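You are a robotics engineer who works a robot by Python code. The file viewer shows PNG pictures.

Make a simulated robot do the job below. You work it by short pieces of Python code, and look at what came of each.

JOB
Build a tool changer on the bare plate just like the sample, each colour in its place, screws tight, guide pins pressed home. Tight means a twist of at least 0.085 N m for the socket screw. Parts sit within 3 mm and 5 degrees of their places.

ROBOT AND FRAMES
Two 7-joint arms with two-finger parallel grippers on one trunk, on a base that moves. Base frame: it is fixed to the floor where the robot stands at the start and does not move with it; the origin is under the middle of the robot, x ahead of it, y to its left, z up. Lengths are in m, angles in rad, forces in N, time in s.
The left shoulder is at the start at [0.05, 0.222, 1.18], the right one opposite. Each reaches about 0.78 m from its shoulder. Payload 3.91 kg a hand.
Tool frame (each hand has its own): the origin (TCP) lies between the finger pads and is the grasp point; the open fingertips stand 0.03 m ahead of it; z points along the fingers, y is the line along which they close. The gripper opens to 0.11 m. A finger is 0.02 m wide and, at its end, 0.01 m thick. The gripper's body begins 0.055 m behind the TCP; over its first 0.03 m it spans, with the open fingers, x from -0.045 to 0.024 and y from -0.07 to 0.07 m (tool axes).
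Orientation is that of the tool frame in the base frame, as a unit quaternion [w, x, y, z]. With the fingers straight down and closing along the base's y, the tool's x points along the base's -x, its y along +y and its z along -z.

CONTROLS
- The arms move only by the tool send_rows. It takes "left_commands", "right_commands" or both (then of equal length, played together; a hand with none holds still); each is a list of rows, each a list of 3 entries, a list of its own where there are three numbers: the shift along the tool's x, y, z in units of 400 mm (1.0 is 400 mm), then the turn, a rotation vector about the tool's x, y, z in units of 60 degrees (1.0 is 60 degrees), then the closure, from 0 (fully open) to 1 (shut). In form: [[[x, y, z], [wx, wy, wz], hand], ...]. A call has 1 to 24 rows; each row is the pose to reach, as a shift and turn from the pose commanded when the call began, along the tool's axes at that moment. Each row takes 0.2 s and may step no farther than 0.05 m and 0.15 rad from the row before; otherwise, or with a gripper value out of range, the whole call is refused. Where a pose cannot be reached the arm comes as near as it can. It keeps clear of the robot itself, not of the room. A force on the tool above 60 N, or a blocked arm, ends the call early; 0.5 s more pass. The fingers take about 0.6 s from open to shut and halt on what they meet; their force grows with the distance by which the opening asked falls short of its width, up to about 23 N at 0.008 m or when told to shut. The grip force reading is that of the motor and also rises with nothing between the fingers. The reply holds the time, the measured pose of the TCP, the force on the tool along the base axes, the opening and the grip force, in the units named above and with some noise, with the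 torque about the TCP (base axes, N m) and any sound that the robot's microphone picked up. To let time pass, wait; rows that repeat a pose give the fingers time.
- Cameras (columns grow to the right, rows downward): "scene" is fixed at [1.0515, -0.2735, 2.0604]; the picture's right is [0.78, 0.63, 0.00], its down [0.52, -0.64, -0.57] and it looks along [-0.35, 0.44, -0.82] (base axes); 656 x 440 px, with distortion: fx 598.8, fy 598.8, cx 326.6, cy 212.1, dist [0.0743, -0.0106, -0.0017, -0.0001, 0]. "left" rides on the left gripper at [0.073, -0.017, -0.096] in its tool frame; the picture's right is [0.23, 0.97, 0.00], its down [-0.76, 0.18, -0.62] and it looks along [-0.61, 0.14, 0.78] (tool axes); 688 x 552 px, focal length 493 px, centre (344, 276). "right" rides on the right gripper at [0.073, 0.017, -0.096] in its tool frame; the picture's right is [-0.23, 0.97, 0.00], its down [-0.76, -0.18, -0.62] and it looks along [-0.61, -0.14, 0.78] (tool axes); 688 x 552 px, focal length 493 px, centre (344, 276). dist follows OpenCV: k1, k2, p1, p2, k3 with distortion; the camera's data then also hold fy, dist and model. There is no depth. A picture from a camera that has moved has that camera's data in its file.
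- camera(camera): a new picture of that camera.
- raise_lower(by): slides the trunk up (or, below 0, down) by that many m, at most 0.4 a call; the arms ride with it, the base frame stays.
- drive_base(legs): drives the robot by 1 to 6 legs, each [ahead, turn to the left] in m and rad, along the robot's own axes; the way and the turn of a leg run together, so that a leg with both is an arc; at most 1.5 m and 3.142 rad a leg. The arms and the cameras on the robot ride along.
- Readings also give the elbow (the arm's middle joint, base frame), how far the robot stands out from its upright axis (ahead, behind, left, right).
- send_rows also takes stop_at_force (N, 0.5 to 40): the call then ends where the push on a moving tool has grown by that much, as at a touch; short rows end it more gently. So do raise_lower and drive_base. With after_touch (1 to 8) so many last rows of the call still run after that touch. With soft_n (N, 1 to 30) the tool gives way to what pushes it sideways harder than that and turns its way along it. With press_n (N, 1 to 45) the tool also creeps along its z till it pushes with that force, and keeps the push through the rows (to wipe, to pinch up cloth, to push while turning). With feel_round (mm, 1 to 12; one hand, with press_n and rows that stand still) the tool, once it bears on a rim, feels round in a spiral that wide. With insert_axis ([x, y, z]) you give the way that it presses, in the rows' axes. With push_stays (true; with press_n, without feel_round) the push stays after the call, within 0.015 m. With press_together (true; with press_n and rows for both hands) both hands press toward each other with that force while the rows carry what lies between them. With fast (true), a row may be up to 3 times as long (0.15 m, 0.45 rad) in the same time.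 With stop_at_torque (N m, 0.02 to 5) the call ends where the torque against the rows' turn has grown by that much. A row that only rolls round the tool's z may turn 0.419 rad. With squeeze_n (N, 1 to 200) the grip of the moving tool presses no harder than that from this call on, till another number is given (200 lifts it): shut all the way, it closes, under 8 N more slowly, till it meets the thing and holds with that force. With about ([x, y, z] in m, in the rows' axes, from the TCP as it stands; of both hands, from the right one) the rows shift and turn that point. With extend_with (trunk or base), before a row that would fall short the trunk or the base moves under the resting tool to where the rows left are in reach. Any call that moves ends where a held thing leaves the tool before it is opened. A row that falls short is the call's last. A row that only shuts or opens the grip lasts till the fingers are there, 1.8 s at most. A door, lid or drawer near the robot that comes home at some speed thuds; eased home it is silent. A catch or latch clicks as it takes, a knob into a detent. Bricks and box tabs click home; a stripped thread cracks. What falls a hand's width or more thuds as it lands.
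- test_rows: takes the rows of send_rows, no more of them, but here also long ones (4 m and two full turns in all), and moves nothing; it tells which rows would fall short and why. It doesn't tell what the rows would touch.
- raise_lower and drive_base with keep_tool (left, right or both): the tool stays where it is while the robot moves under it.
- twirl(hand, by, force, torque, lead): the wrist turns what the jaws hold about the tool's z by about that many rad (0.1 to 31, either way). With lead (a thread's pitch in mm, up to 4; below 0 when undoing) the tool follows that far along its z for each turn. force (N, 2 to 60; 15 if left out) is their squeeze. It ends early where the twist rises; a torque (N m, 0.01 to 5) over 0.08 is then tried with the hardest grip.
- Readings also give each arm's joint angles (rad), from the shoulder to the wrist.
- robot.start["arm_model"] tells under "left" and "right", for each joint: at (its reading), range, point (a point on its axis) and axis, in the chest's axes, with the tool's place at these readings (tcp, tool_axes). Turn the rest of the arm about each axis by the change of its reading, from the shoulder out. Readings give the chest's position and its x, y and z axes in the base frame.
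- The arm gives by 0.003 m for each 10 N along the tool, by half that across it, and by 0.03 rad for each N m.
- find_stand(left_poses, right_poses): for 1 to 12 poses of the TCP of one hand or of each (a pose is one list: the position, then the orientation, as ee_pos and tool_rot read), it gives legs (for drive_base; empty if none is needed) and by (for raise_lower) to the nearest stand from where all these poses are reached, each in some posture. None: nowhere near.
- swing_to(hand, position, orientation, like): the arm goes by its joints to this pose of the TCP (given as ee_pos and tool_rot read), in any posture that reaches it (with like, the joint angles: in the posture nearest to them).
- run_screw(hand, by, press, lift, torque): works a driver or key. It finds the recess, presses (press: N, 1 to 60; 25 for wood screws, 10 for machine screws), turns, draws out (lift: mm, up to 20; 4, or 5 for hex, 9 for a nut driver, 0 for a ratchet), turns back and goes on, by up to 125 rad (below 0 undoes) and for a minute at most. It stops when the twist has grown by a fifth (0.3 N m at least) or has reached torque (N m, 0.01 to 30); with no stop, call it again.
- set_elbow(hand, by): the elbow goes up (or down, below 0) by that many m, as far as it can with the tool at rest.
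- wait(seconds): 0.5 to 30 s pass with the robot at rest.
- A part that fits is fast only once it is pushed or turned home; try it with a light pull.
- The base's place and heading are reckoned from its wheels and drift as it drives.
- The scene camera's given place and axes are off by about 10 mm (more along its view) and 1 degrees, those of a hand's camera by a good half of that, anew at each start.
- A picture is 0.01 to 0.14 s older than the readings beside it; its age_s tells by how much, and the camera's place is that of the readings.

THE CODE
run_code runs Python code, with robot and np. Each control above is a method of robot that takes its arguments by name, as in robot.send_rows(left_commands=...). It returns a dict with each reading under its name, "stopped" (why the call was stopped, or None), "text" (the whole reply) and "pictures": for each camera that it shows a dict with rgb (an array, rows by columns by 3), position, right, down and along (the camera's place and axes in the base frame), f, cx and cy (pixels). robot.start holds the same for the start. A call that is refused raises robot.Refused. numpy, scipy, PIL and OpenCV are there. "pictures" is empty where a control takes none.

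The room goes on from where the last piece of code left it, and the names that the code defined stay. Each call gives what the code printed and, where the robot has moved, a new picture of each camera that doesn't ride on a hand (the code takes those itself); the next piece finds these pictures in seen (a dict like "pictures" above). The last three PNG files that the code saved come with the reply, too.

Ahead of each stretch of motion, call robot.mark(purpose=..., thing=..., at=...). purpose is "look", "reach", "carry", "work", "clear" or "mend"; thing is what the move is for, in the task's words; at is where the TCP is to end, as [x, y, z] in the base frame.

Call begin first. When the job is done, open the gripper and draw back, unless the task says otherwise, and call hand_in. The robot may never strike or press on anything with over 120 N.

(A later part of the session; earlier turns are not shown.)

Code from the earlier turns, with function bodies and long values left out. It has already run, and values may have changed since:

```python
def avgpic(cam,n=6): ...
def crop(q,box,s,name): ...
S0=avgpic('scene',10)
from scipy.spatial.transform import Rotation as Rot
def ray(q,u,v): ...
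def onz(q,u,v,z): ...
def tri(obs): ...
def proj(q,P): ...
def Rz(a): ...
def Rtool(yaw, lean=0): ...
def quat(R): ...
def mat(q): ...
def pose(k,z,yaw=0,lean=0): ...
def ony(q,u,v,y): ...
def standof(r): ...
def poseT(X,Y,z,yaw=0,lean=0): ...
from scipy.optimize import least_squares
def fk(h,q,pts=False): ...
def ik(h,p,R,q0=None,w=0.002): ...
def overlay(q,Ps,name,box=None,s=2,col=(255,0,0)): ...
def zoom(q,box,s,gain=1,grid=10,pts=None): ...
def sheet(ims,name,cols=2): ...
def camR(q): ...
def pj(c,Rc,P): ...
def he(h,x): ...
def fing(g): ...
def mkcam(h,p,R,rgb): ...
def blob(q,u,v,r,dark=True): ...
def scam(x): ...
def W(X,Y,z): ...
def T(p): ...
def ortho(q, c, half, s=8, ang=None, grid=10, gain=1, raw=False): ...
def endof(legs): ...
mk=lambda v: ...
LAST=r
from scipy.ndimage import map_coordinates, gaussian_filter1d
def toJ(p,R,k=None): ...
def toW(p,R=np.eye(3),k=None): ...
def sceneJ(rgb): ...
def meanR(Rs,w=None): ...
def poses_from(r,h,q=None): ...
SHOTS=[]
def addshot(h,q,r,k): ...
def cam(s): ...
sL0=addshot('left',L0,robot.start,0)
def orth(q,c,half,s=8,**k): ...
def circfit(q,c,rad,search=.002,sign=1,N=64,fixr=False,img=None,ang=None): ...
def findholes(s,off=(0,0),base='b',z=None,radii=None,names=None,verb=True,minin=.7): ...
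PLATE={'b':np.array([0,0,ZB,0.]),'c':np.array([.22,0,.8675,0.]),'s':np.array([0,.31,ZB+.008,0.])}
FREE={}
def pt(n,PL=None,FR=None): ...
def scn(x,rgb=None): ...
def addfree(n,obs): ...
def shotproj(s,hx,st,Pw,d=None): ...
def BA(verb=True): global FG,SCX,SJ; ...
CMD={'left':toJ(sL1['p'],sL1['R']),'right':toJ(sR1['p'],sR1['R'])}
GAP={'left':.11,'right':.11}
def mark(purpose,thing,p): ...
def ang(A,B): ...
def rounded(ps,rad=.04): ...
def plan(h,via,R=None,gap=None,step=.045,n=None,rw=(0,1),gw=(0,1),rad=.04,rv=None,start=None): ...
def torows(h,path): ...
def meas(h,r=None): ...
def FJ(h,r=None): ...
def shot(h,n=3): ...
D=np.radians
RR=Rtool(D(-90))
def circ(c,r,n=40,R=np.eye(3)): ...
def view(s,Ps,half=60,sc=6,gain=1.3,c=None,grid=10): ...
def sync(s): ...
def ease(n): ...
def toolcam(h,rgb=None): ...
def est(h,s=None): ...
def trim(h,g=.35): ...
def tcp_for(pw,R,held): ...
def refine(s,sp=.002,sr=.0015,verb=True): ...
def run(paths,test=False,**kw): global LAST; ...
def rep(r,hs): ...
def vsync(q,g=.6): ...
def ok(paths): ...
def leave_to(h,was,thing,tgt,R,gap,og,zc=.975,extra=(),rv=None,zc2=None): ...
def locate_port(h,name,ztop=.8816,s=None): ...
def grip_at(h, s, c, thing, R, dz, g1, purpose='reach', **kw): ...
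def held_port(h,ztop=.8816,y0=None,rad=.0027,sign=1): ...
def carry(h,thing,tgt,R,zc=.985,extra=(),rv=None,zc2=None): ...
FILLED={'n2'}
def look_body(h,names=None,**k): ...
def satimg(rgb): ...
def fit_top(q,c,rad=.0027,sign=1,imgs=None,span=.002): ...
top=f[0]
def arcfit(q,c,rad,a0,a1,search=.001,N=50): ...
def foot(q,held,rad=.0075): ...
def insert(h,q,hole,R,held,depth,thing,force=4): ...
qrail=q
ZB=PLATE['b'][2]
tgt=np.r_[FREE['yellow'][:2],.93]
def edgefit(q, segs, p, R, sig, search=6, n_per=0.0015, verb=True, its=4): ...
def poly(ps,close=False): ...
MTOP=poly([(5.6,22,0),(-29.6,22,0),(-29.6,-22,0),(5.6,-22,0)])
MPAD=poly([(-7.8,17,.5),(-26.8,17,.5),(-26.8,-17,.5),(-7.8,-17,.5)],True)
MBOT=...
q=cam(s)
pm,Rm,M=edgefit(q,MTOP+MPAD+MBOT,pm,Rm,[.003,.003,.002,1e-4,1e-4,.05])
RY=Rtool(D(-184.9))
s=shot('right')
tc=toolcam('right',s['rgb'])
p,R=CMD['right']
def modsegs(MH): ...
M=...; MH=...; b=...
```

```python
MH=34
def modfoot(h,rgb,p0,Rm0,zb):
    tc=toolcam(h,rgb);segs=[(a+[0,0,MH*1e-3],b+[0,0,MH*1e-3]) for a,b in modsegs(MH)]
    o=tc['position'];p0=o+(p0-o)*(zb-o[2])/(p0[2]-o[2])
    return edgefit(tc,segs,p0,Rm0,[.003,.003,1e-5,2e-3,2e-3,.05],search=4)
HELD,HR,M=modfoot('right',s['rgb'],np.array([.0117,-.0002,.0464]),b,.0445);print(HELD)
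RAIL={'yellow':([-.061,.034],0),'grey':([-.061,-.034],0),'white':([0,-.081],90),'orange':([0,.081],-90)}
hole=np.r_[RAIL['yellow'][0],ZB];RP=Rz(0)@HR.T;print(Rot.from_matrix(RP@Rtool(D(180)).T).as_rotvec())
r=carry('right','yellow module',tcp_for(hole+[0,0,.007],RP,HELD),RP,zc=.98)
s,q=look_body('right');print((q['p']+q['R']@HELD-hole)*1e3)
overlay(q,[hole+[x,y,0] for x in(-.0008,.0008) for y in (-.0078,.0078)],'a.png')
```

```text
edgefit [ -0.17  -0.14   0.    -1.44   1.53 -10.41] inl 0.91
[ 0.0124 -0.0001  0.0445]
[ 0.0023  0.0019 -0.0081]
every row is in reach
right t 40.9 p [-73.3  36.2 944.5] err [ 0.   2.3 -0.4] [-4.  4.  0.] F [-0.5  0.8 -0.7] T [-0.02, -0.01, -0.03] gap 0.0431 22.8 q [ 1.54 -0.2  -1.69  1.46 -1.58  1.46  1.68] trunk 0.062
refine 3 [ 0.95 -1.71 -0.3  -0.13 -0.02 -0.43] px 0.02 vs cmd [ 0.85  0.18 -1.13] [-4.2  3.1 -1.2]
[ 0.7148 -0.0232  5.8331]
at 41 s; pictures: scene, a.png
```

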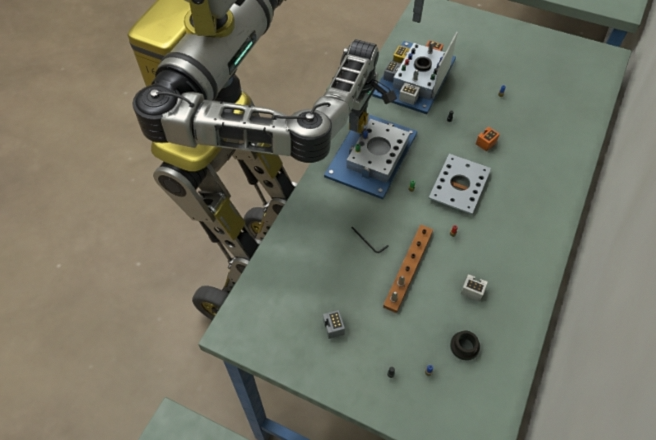

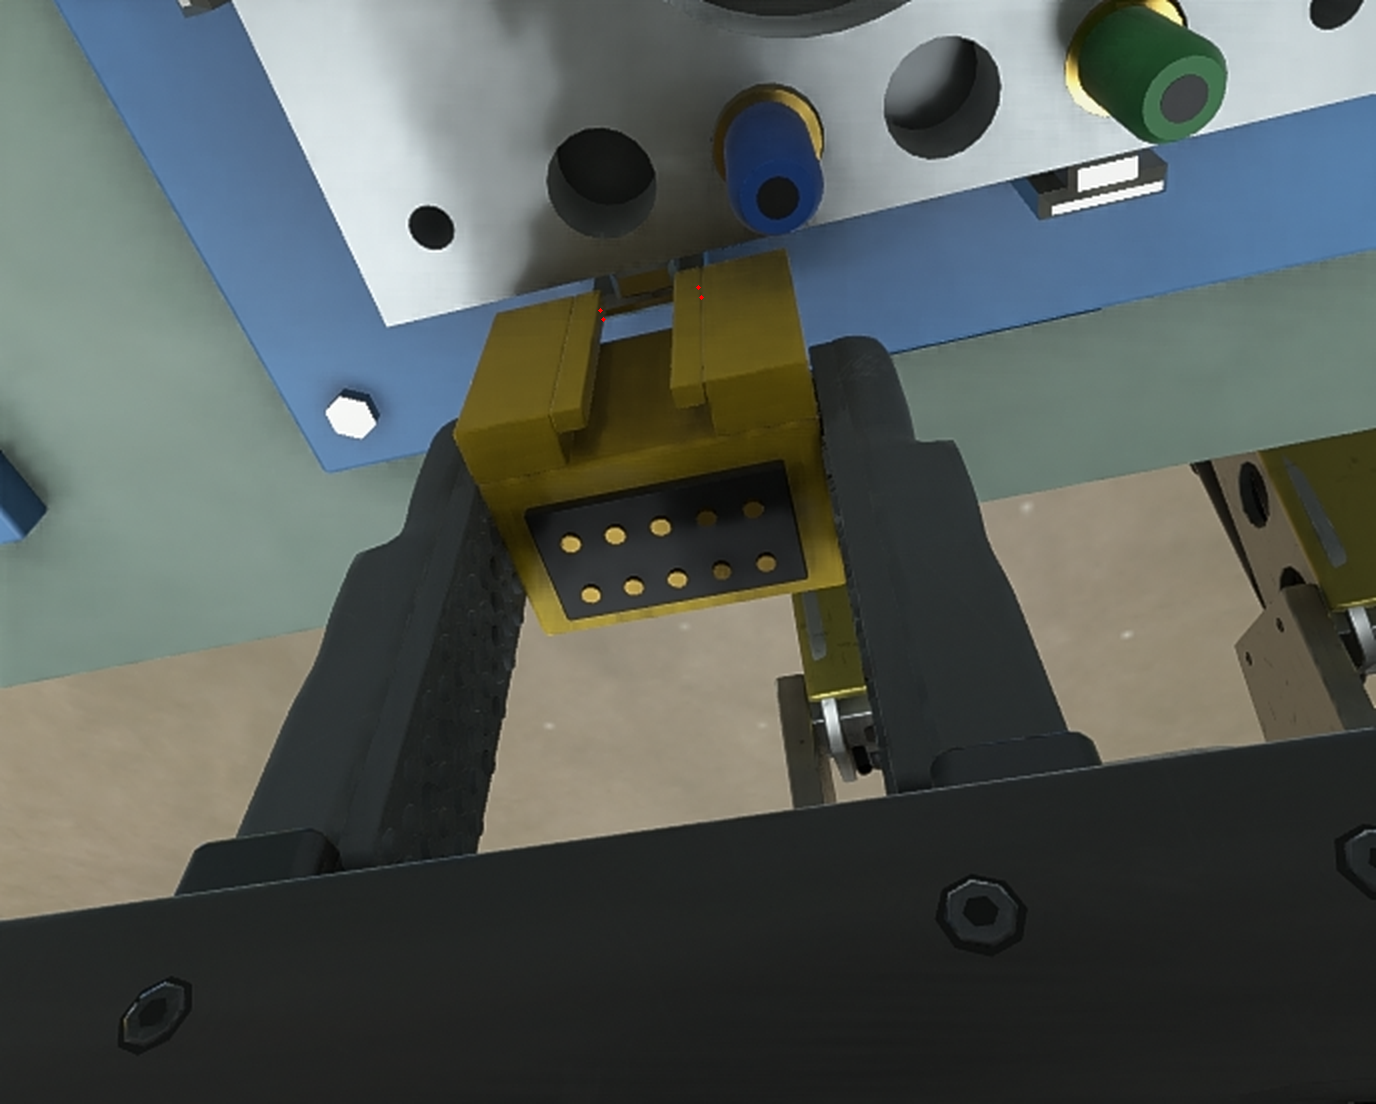

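```python
def slide(h,q,name,R,held,force=7):
    vsync(q);hole=np.r_[RAIL[name][0],ZB];out=-Rz(D(RAIL[name][1]))[:,0]
    pa=[(tcp_for(hole+out*o*1e-3+[0,0,z*1e-3],R,held),R,GAP[h]) for z,o in [(3,.4),(1,.4),(-1.5,.3),(-5,0),(-10,0),(-15,0),(-20,0),(-25,0),(-30,0),(-33,0),(-35.5,0),(-38,0)]]
    mark('carry',name+' module',pa[-3][0]);r=run({h:pa},stop_at_force=force)
    s,q=look_body(h);d=(q['p']+q['R']@held-hole)*1e3;print('foot at',d.round(2));vsync(q)
    crop(s,(0,0,688,440),2,'a.png');return s,q,d
s,q,d=slide('right',q,'yellow',RP,HELD)
```

```text
right t 44.1 p [-75.1  35.3 905.4] err [-1.8  1.4  5.5] [-2. -2.  0.] F [-3.  -1.5  0.8] T [-0.01, 0.06, 0.0] gap 0.0431 22.7 q [ 1.48 -0.21 -1.76  1.43 -1.64  1.39  1.68] trunk 0.062
  stopped: stopped in row 12 (right hand): the force on the tool changed by as much as was asked; the commanded pose now lies on the row's line, as far along as the tool got []
refine 3 [ 1.47 -1.09 -0.44  0.51 -0.    0.62] px 0.03 vs cmd [ 1.39 -1.29 -0.22] [-1.1 -2.6  0.1]
foot at [  0.28   0.3  -33.6 ]
at 44 s; pictures: scene, a.png
```

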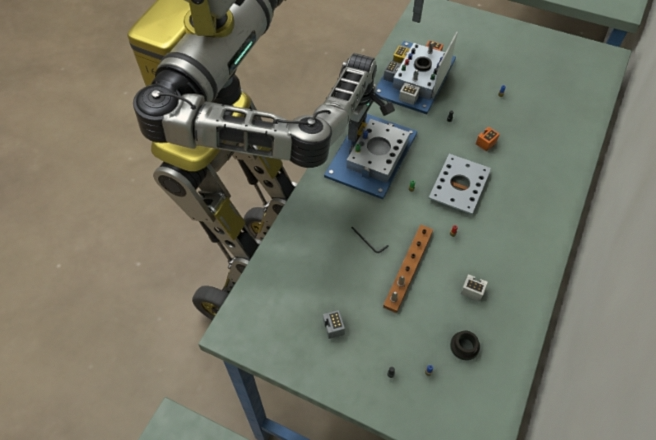

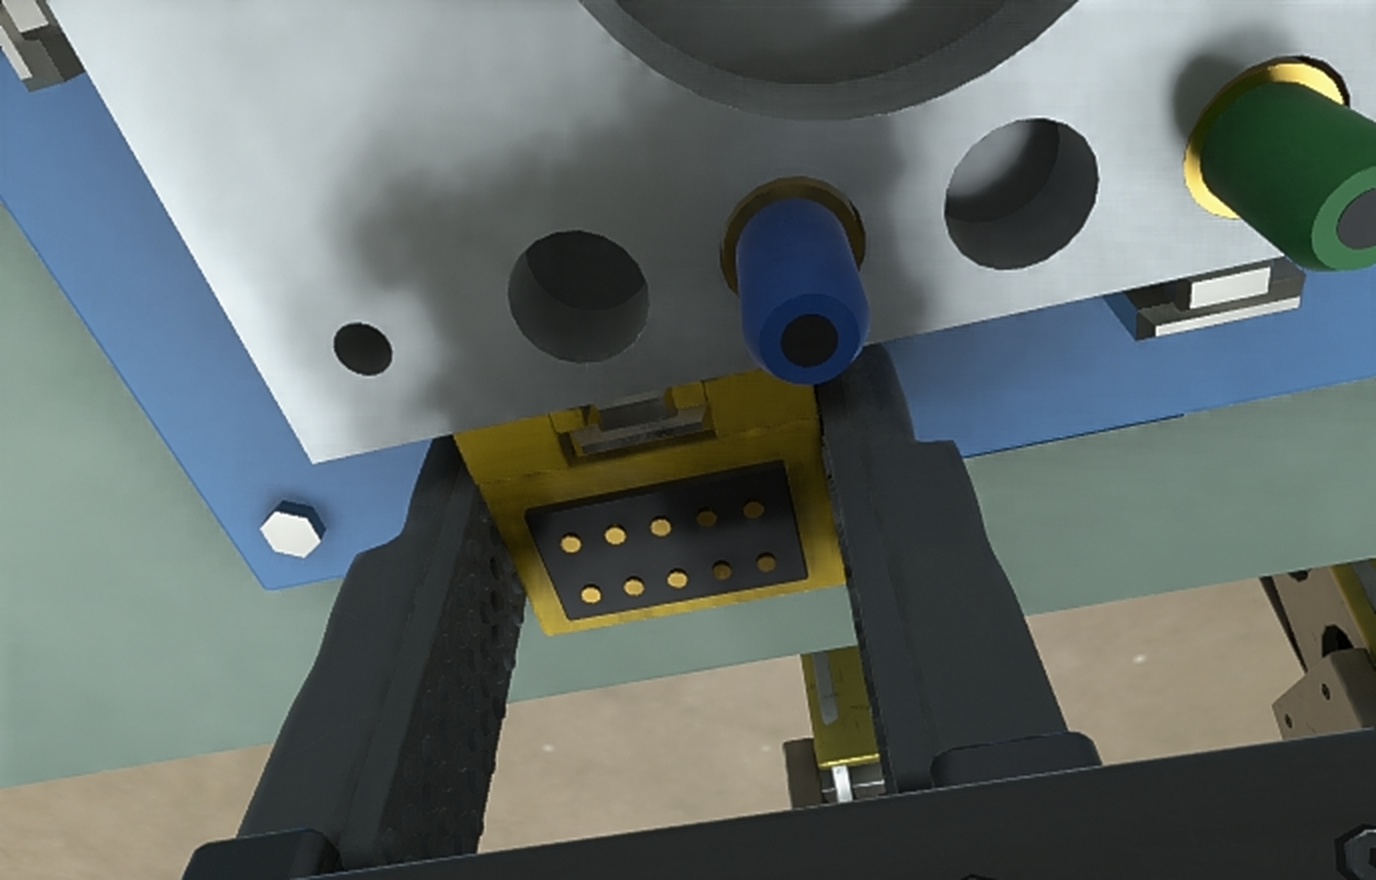

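```python
BA();ZB=PLATE['b'][2]
vsync(refine(s,verb=False))
Rm=Rz(D(-139));RG=Rtool(D(-139));tgt=np.r_[FREE['grey'][:2],.93]+Rm@[.005,0,0]
r=leave_to('right','yellow module','grey module',tgt,RG,.066,.056)
s=shot('right');q=cam(s)
def backsegs(): return poly([(-29.6,22,0),(-29.6,22,-MH),(-29.6,-22,-MH),(-29.6,-22,0)])
MFRONT=poly([(5.6,22,0),(5.6,5.6,0)])+poly([(5.6,-22,0),(5.6,-5.6,0)])
pm=np.r_[FREE['grey'][:2],.8826]+Rm@[.0173,0,0]
pm,Rm,M=edgefit(q,MTOP[::2]+MFRONT+MPAD+backsegs(),pm,Rm,[.003,.003,.0003,1e-4,1e-4,.05],search=10,its=6);print(pm,Rot.from_matrix(Rm).as_rotvec(degrees=True),q['p'])
view(q,[M],100,5).save('a.png')
```

```text
rms 0.44 max 2.3
L [ 0.11  4.43  2.97 -6.01 -1.47 -5.11] [0.21 0.17 0.53 1.03 1.4  1.51]
R [ 1.08  3.61  3.83  1.37 -2.4   0.07] [0.17 0.21 0.53 1.02 0.87 1.26]
FG [ 0.0096  0.0299  0.023   0.0249 -0.0628] zb 0.8937 0.0006 {0: array([0.5436, 0.5647, 0.2323]), 1: array([0.5491, 0.5583, 0.2226])} {'c': array([ 0.22  ,  0.    ,  0.8655, -0.0007])}
every row is in reach
right t 44.6 p [-73.2  34.8 905.8] err [0.1 0.5 1.4] [-1.  0.  0.] F [0.6 0.4 0.8] T [0.01, 0.0, -0.01] gap 0.0563 0.1 q [ 1.48 -0.21 -1.76  1.43 -1.64  1.39  1.68] trunk 0.062
right t 48.4 p [  95.5 -473.6  928.8] err [ 0.8  1.2 -1.2] [ 5.  3. -3.] F [-0.7  0.4 -0.7] T [-0.03, -0.07, -0.04] gap 0.0663 0.1 q [ 1.51  1.01 -1.68  1.42 -1.57  1.41 -0.29] trunk 0.062
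edgefit [ 0.5   1.86 -0.72 -0.   -0.01  3.7 ] inl 0.65
[ 0.0859 -0.481   0.8819] [   0.0005   -0.0004 -138.7879] [ 0.0952 -0.474   0.9284]
at 48 s; pictures: scene, a.png
```

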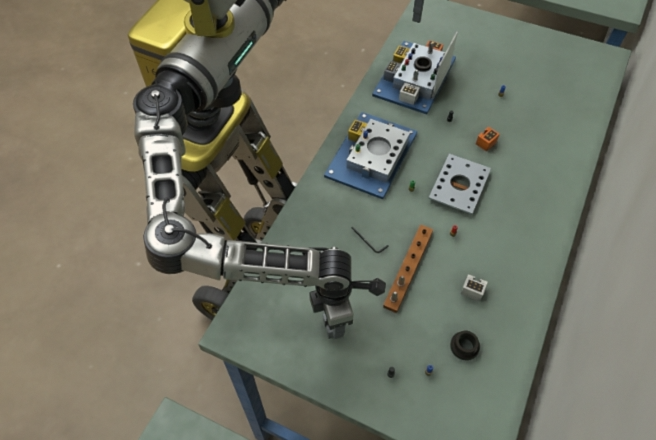

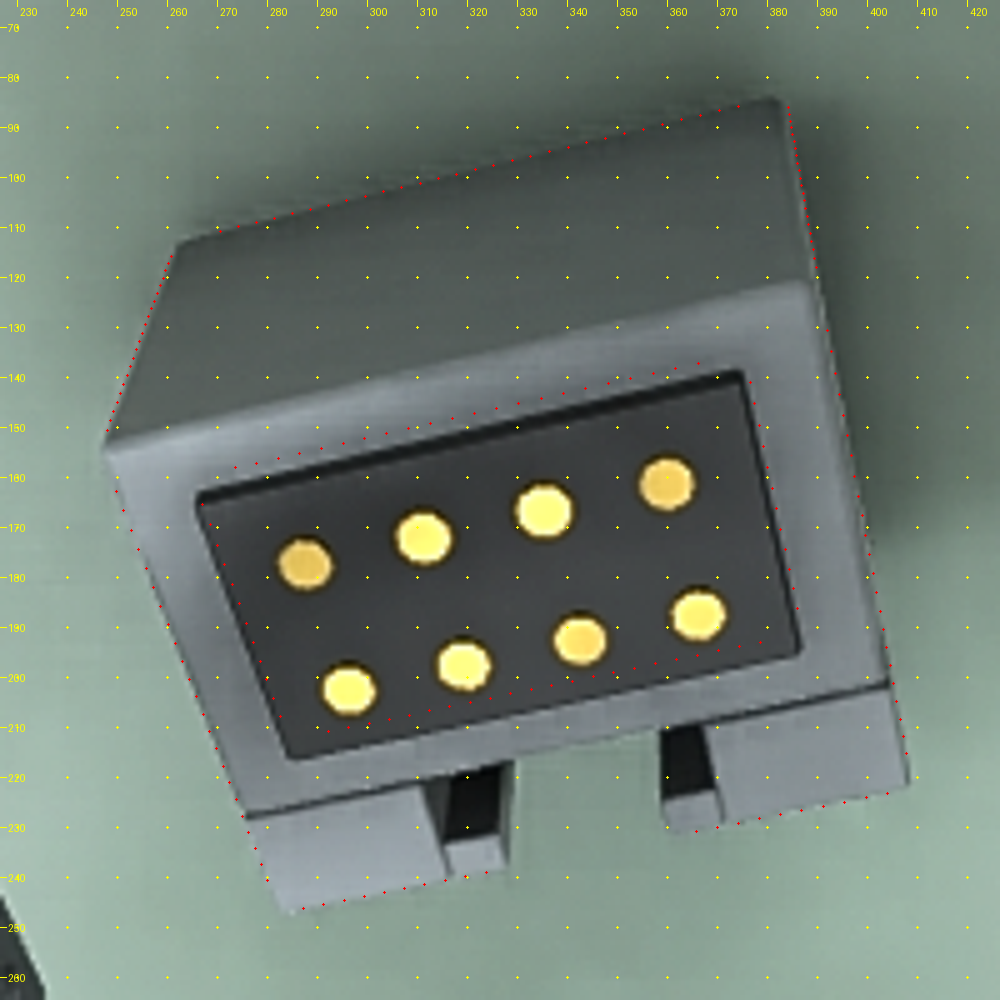

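```python
MPAD=poly([(-6.7,17,1.3),(-25.7,17,1.3),(-25.7,-17,1.3),(-6.7,-17,1.3)],True)
RG=Rtool(D(-138.8))
r=grip_at('right',s,pm+Rm@[-.012,0,0],'grey module',RG,.011,.054)
s=shot('right');tc=toolcam('right',s['rgb']);p,R=CMD['right']
def modback(h,rgb,pm,Rm,ztop=.883):
    p,R=CMD[h];tc=toolcam(h,rgb);pm=np.r_[pm[:2],ztop]
    a,b,M=edgefit(tc,MFRONT+[MPAD[0],MPAD[2],MPAD[3]]+backsegs()+poly([(-2.6,4,0),(-2.6,-4,0)]),R.T@(pm-p),R.T@Rm,[.003,.003,.00005,1e-3,1e-3,.02],search=8,its=6)
    view(tc,[M],110,4).save('b.png');print(a);return a+b@[0,0,-MH*1e-3],b
HELD,HR=modback('right',s['rgb'],pm,Rm)
hole=np.r_[RAIL['grey'][0],ZB];RP=Rz(0)@HR.T;print(Rot.from_matrix(RP@Rtool(0).T).as_rotvec())
assert abs(LAST['right_finger_gap']-.043)<.001
r=carry('right','grey module',tcp_for(hole+[-.001,0,.007],RP,HELD),RP,zc=.975)
s,q=look_body('right');print((q['p']+q['R']@HELD-hole)*1e3)
overlay(q,[hole+[x,y,0] for x in(-.0008,.0008) for y in (-.0078,.0078)],'a.png')
```

```text
right t 50.3 p [  93.5 -473.7  892.5] err [-1.4 -0.6 -0.4] [3. 3. 1.] F [-0.6  0.1 -0.5] T [-0.01, -0.04, -0.01] gap 0.0437 23.2 q [ 1.44  0.99 -1.7   1.38 -1.6   1.33 -0.3 ] trunk 0.062
edgefit [ 0.35 -0.25  0.07 -1.24 -0.83  1.43] inl 0.7
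[-0.011  -0.0002  0.0093]
[-0.003   0.0011  0.001 ]
every row is in reach
right t 55.6 p [-65.5 -56.3 973.4] err [-1.1  0.2 -1.6] [ 3. -3. -3.] F [ 0.1 -0.  -0.1] T [0.01, 0.0, -0.02] gap 0.0437 22.9 q [ 1.6   0.12 -1.63  1.79 -1.56  1.51 -1.45] trunk 0.062
right t 56.9 p [-73.5 -34.6 943.3] err [-0.4 -0.8 -0.7] [ 1. -1. -3.] F [-0.5 -0.7  0.3] T [0.0, 0.02, 0.01] gap 0.0437 23.5 q [ 1.55  0.03 -1.68  1.73 -1.61  1.46 -1.43] trunk 0.062
refine 4 [-0.79 -0.37 -0.21 -0.6  -0.51  1.  ] px 0.02 vs cmd [-1.3  -0.85 -1.2 ] [ 1.  -1.7 -1.3]
[-2.228  -0.8196  5.8233]
at 57 s; pictures: scene, b.png, a.png
```

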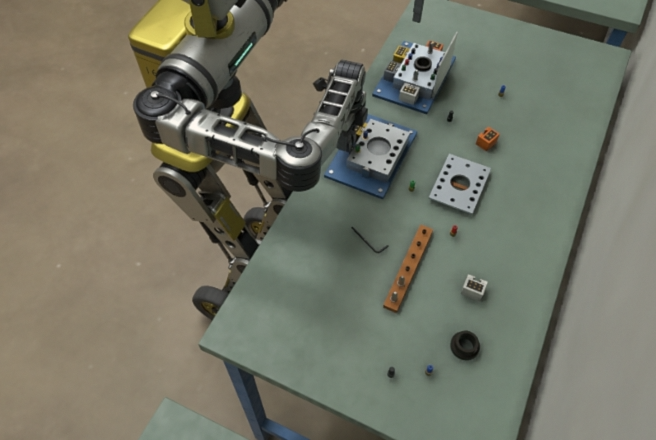

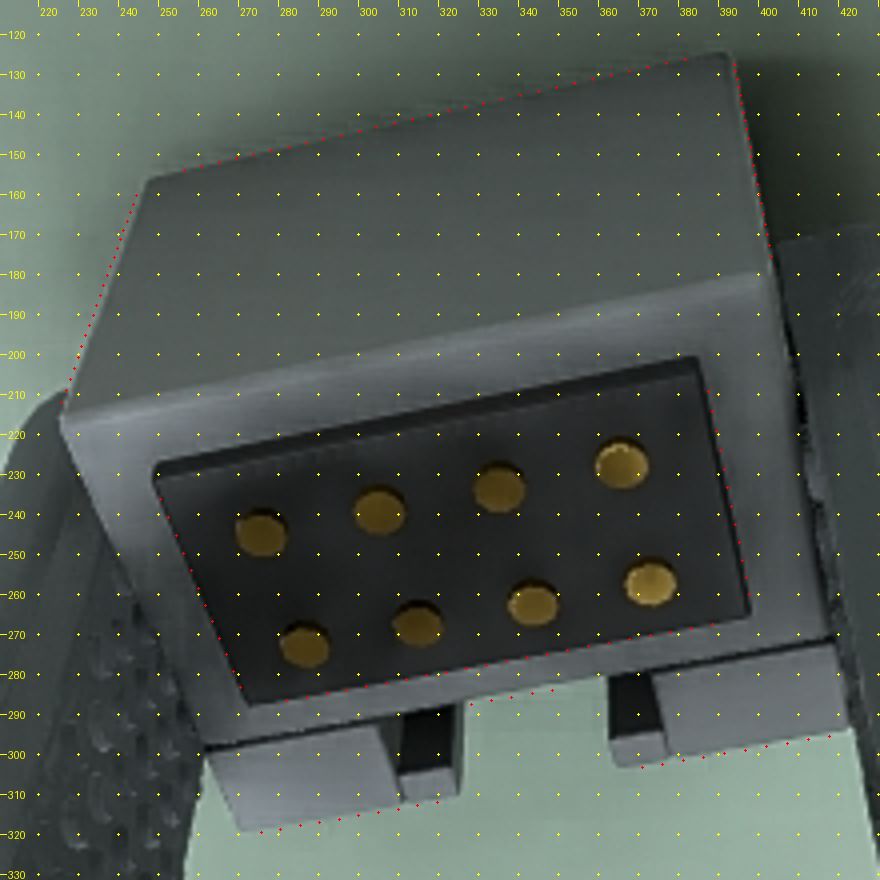

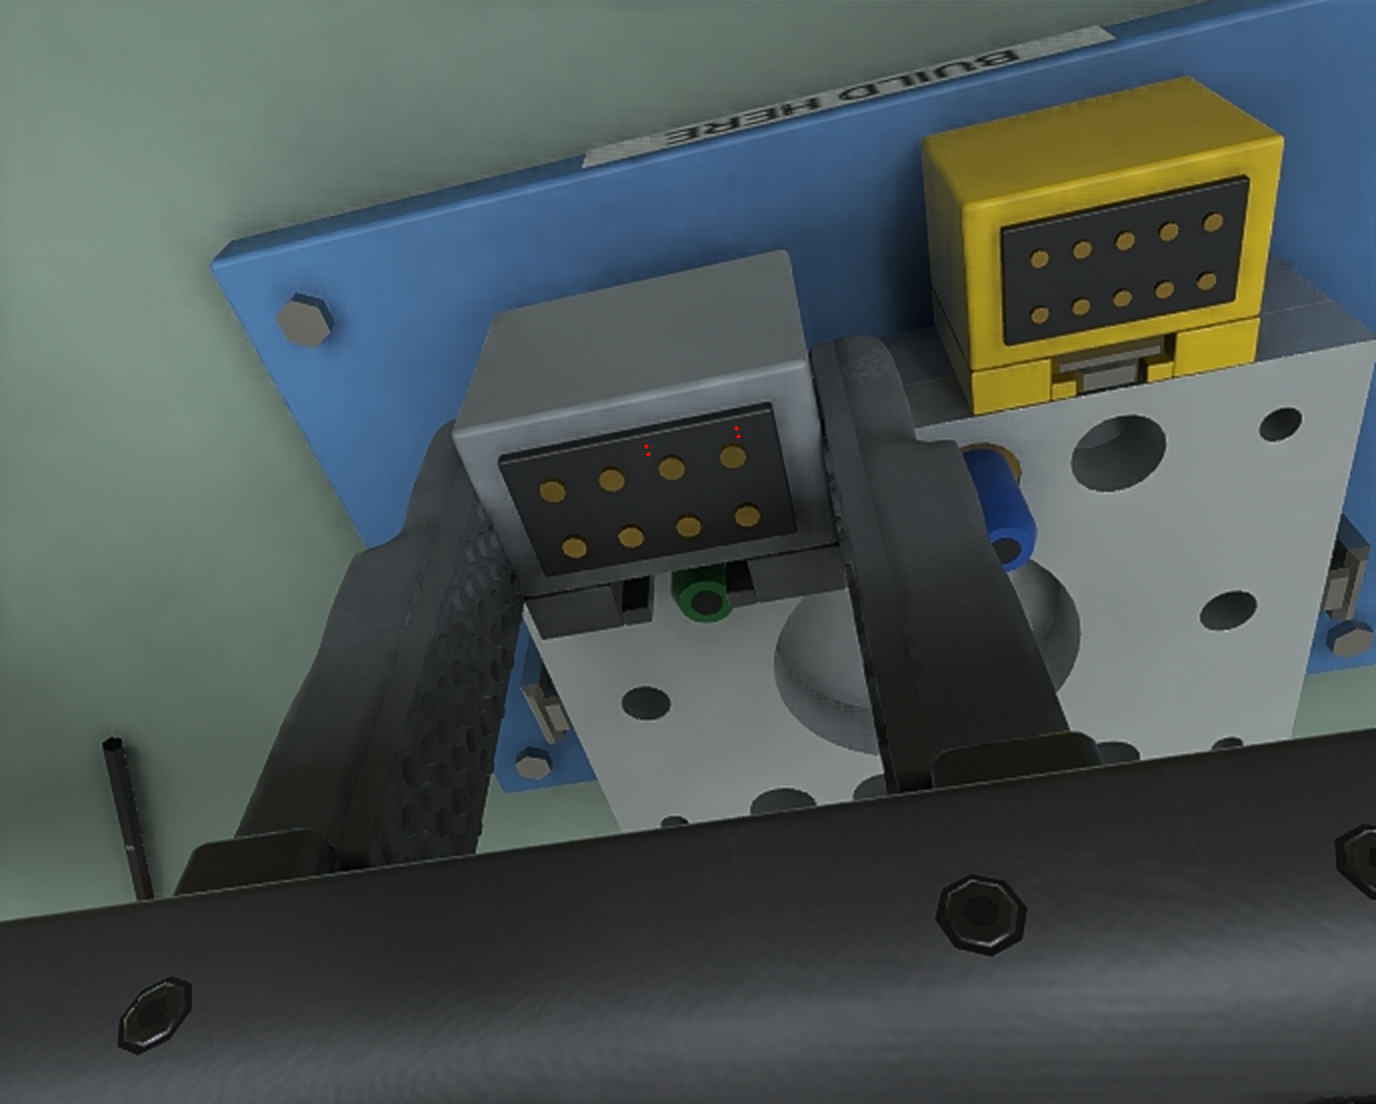

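```python
SEGB=MFRONT+[MPAD[0],MPAD[2],MPAD[3]]+backsegs()
a,b,M=edgefit(q,SEGB,np.array([-.061,.034,ZB]),np.eye(3),[.003,.003,.00002,1e-4,1e-4,.02],search=3);print(a)
tc=toolcam('right',s['rgb'])
a,b,M=edgefit(tc,SEGB,np.array([-.012,-.0003,.0104]),HR,[.003,.003,.00002,1e-3,1e-3,.02],search=3);print(a)
HELD=a+b@[0,0,-.034];print(HELD)
s,q,d=slide('right',q,'grey',RP,HELD)
```

```text
edgefit [ 0.21  0.33  0.   -0.    0.   -9.25] inl 0.79
[-0.0608  0.0343  0.8937]
edgefit [ 0.4  -0.08 -0.02  0.06  2.34  4.69] inl 0.77
[-0.0116 -0.0004  0.0104]
[-0.0116 -0.0003  0.0444]
right t 60.1 p [-73.  -32.9 903.9] err [-0.5  0.7  3.9] [ 1. -1. -3.] F [-0.4  0.6  0.5] T [-0.01, 0.04, -0.03] gap 0.0437 23.2 q [ 1.48  0.02 -1.75  1.69 -1.68  1.4  -1.44] trunk 0.066
  stopped: stopped in row 12 (right hand): the force on the tool changed by as much as was asked; the commanded pose now lies on the row's line, as far along as the tool got []
refine 2 [ 0.03 -0.34  0.06 -0.31 -0.    0.29] px 0.01 vs cmd [-0.42 -0.08  0.07] [ 0.3 -0.6 -1.9]
foot at [  0.05   0.3  -34.78]
at 60 s; pictures: scene, a.png
```

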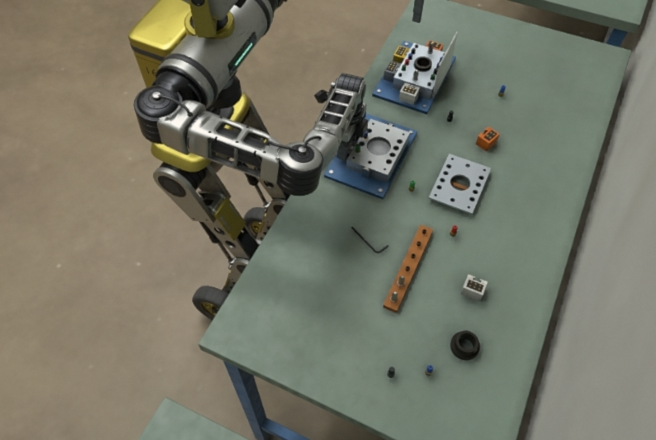

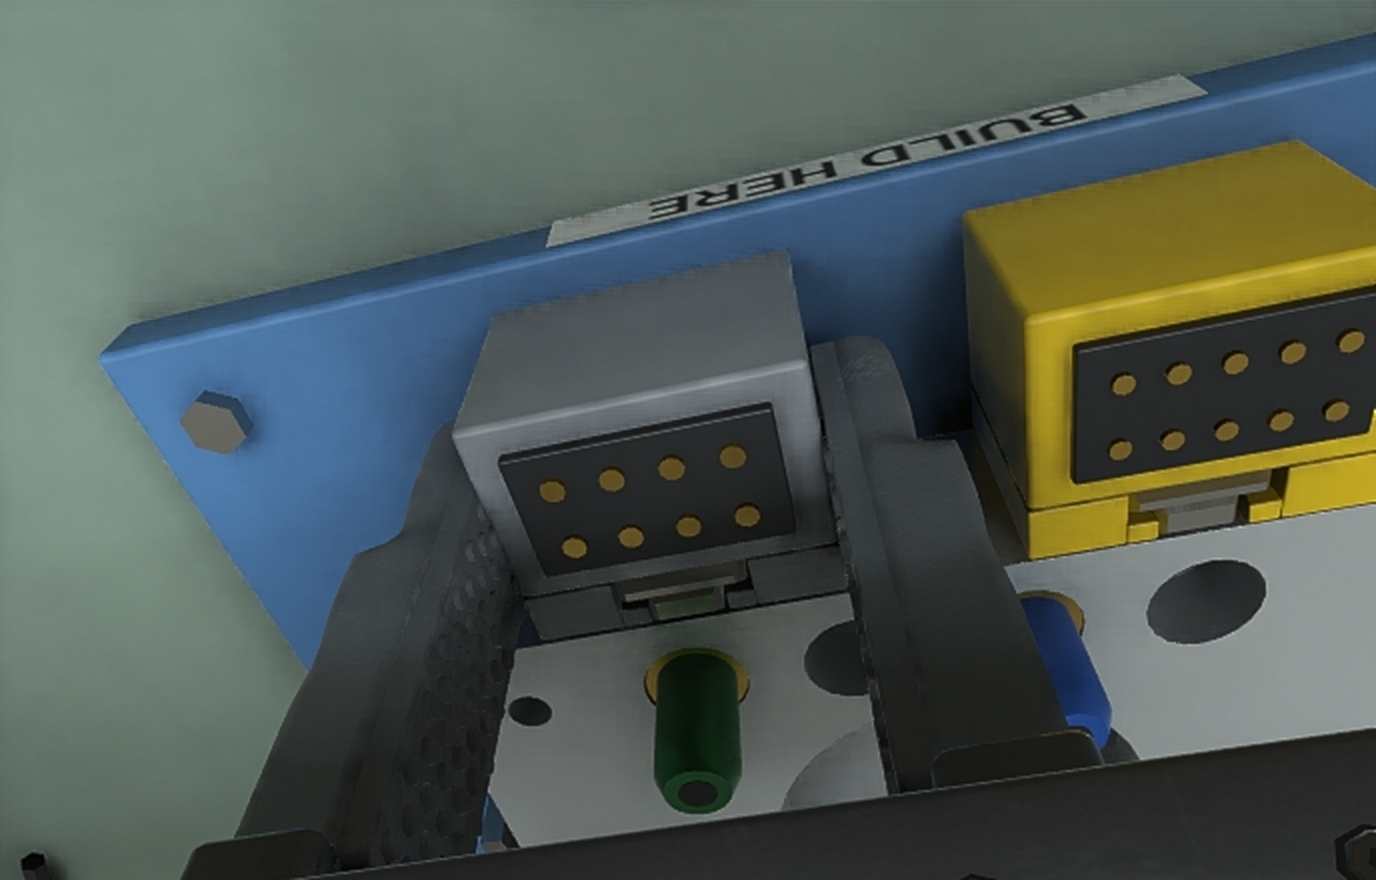

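```python
BA(False);ZB=PLATE['b'][2];vsync(refine(s,verb=False))
print('chest',toJ(LAST['chest position'],np.array(LAST['chest axes']).T))
r=leave_to('right','grey module','green port',np.r_[FREE['green2'][:2],.925],RR,.03,.053,zc=.97)
def locate_port(h,name,ztop=.8812,s=None):
    s=s or shot(h);trim(h);q=mkcam(h,*CMD[h],s['rgb']);f=fit_top(q,np.r_[FREE[name][:2],ztop],span=.0025)
    print(name,f,'off',((f[0]-q['p'])*1e3).round(1));c=f[0];s['obs'][name]=proj(q,c)[0]
    view(q,[circ(c,.0027),circ(c-[0,0,.020],.0075),circ(c-[0,0,.032],.0075)],60,6).save('a.png');return s,c
def grip_at(h,c,thing,R,dz,g1,purpose='reach',**kw):
    tgt=c-R[:,2]*dz
    pa=plan(h,[tgt+[0,0,.015],tgt],R,g1,n=4)+[(tgt,R,0)]
    mark(purpose,thing,tgt);r=run({h:pa},**kw);trim(h,.4);return r
def held_port(h,ztop=.8814,y0=None,rad=.0027,sign=1):
    s=shot(h);p,R=CMD[h];q=mkcam(h,p,R,s['rgb']);c=p+R[:,2]*(p[2]-ztop)/-R[2,2]
    f=fit_top(q,c,rad,sign,span=.0015);t=R.T@(f[0]-p);tc=toolcam(h,s['rgb']);uv=proj(q,f[0])[0]
    print('held top',(t*1e3).round(2),f[1:],'uv',uv, '' if y0 is None else (ony(tc,*uv,y0)*1e3).round(2))
    view(q,[circ(f[0],rad),circ(f[0]-[0,0,.020],.0075),circ(f[0]-[0,0,.032],.0075)],60,6).save('b.png')
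    assert abs(LAST[h+'_finger_gap']-.011)<.001
    return t,R.T@[0,0,-1.]
s,c=locate_port('right','green2')
```

```text
chest (array([-0.4021, -0.113 ,  1.1743]), array([[ 0.9999, -0.0121,  0.    ],
       [ 0.0121,  0.9999,  0.    ],
       [ 0.    ,  0.    ,  1.    ]]))
every row is in reach
right t 60.6 p [-73.1 -33.1 903.8] err [-0.6  0.2  0.5] [ 1.  2. -1.] F [-0.4 -0.2  0.8] T [-0.01, 0.01, 0.02] gap 0.0526 0.1 q [ 1.48  0.02 -1.75  1.69 -1.68  1.4  -1.44] trunk 0.066
right t 64.6 p [116.1 -59.5 924.4] err [ 0.2 -0.4 -0.6] [3. 2. 0.] F [ 0.3  0.1 -0.8] T [-0.05, -0.01, -0.01] gap 0.0304 0.1 q [ 1.49 -0.08 -1.67  0.89 -1.57  1.45 -0.58] trunk 0.066
green2 (array([ 0.1145, -0.06  ,  0.8812]), np.float64(0.0023042063252851643), np.float64(1.0)) off [ -1.8  -0.7 -43.6]
at 65 s; pictures: scene, a.png
```

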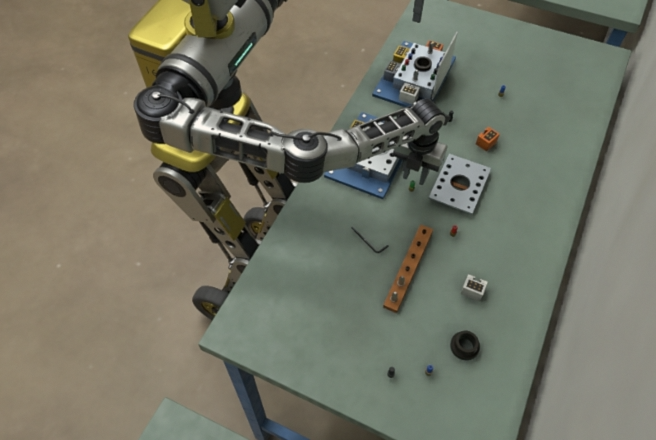

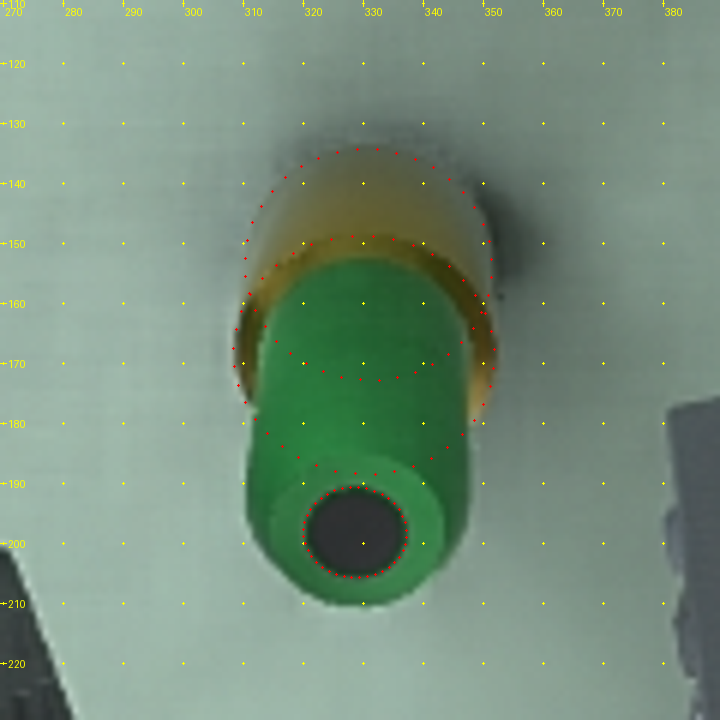

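```python
def port_over(h,c,thing,hole,Rg,Rp,y0,zc=.98,ztop=.8814,L=.032,extra=(),**k):
    global HELD,top
    r=grip_at(h,c,thing,Rg,.0165,.02)
    top,dn=held_port(h,ztop,y0=y0,**k);HELD=top+L*dn
    r=carry(h,thing,tcp_for(pt('b:'+hole)+[0,0,.005],Rp,HELD),Rp,zc=zc,extra=extra)
    FILLED.add(hole);s,q=look_body(h);HELD=foot(q,HELD);print(HELD,(q['p']+q['R']@HELD-pt('b:'+hole))*1e3)
    view(q,[circ(pt('b:'+hole),.0077),circ(q['p']+q['R']@HELD,.0075)],60,6).save('a.png');return s,q
s,q=port_over('right',c,'green port','f0',RR,RR,-.0002,zc=.965)
```

```text
right t 66.3 p [114.7 -59.5 896. ] err [ 0.2  0.5 -1.7] [-2. -1.  3.] F [-0.1  0.  -0.6] T [0.03, -0.03, 0.04] gap 0.0106 22.8 q [ 1.44 -0.09 -1.69  0.88 -1.6   1.41 -0.59] trunk 0.066
held top [-0.99 -0.33 15.93] (np.float64(0.0024741469736826536), np.float64(1.0)) uv [331.7546 249.5934] [-0.52 -0.2  15.26]
every row is in reach
right t 67.8 p [ 42.4 -34.1 947.7] err [0.1 0.9 1.1] [-3. -2.  1.] F [-0.6 -0.5  0.3] T [0.02, 0.01, 0.0] gap 0.0106 23.1 q [ 1.54 -0.02 -1.66  1.27 -1.57  1.48 -0.27] trunk 0.066
refine 3 [-0.21 -0.57  0.19 -0.3   0.18 -0.24] px 0.03 vs cmd [0.62 0.72 0.25] [-2.4 -1.7  2.3]
foot shift [-0.08  0.79  0.  ] 0.7
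[-0.0002 -0.0004  0.0479] [0.6206 1.3951 5.247 ]
at 68 s; pictures: scene, b.png, a.png
```

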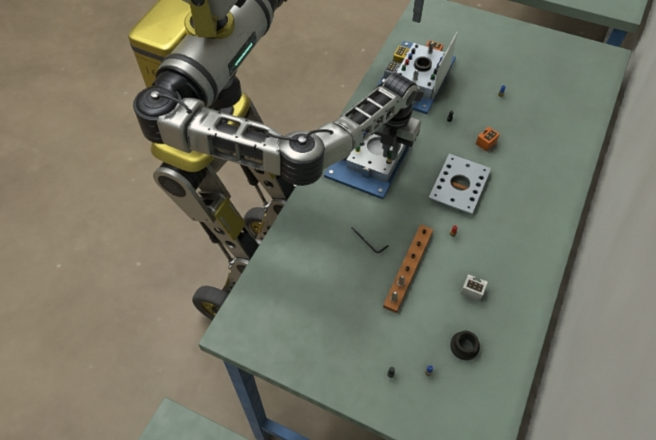

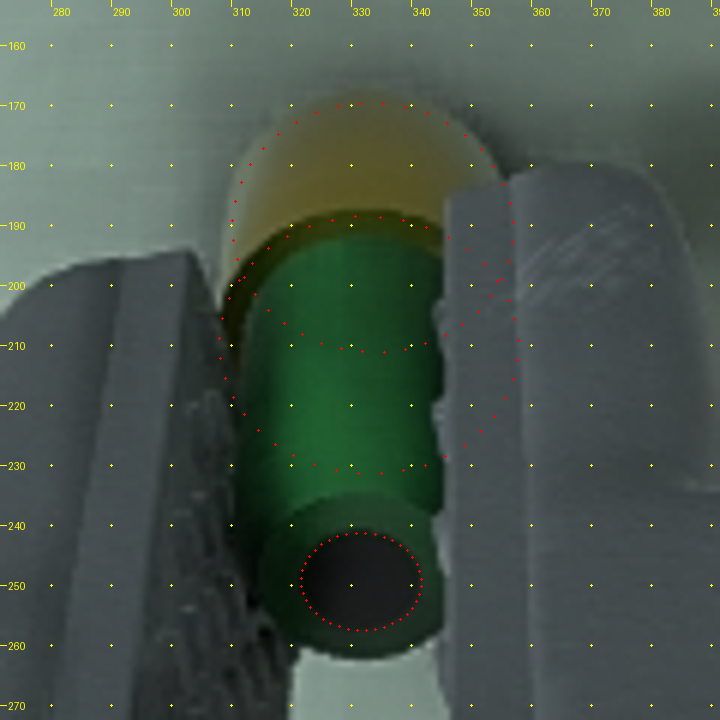

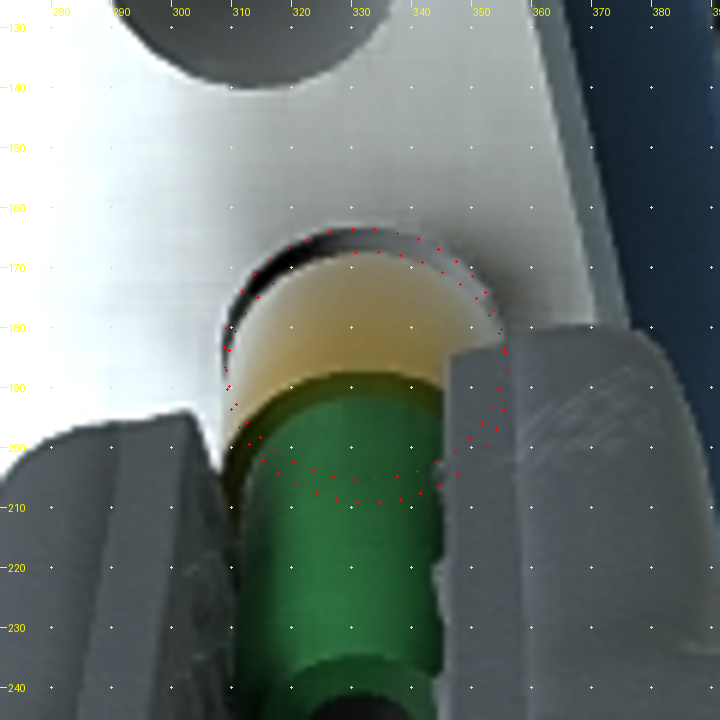

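```python
s,q,d=insert('right',q,pt('b:f0'),RR,HELD,.012,'green port')
```

```text
right t 69.5 p [ 42.2 -35.2 927.9] err [-0.2  0.6 -0.2] [-2. -1.  1.] F [-0.   0.3  0.4] T [0.01, 0.02, -0.03] gap 0.0106 23.7 q [ 1.51 -0.02 -1.68  1.27 -1.6   1.45 -0.27] trunk 0.066
refine 4 [ 0.24 -0.06  0.93 -0.68  0.06 -0.7 ] px 0.03 vs cmd [ 0.1  -0.25  0.9 ] [-1.6 -1.4  2.7]
foot at [  0.16  -0.33 -12.6 ]
at 70 s; pictures: scene, a.png
```

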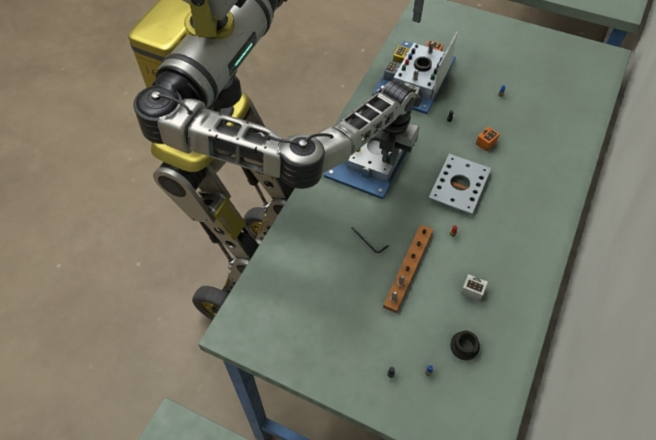

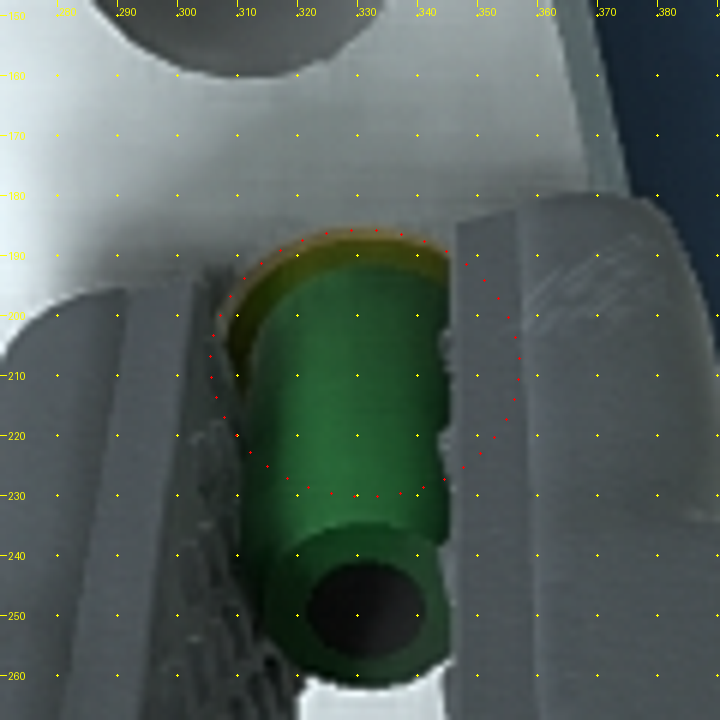

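```python
r=leave_to('right','green port','red port',np.r_[FREE['red'][:2]-[.09,.001],.93],RR,.03,.022,zc=.97)
S2=avgpic('scene',6)
sheet([zoom(S2,(140,70,290,240),5,1.5),zoom(S0,(0,110,150,280),5,1.5)],'a.png')
sk=shot('right');crop(sk,(0,0,688,552),2,'b.png')
print(onz(cam(SHOTS[13]),500,172,.849),SHOTS[13]['p'])
```

```text
every row is in reach
right t 70.1 p [ 41.7 -35.5 927.6] err [-0.8  0.6 -1.4] [-1. -0. -0.] F [-0.2  0.8 -0.7] T [0.02, -0.03, -0.01] gap 0.0219 0.1 q [ 1.51 -0.01 -1.68  1.27 -1.6   1.45 -0.27] trunk 0.066
right t 72.2 p [ 161.1 -142.4  930. ] err [-0.4 -1.7  0. ] [ 2.  7. -7.] F [-0.1 -0.3  0.2] T [0.01, 0.01, 0.02] gap 0.031 0.1 q [ 1.5   0.07 -1.65  0.85 -1.56  1.46 -0.77] trunk 0.066
[-0.1426 -0.516   0.849 ] [0.5405 0.086  0.9311]
at 72 s; pictures: scene, a.png, b.png
```

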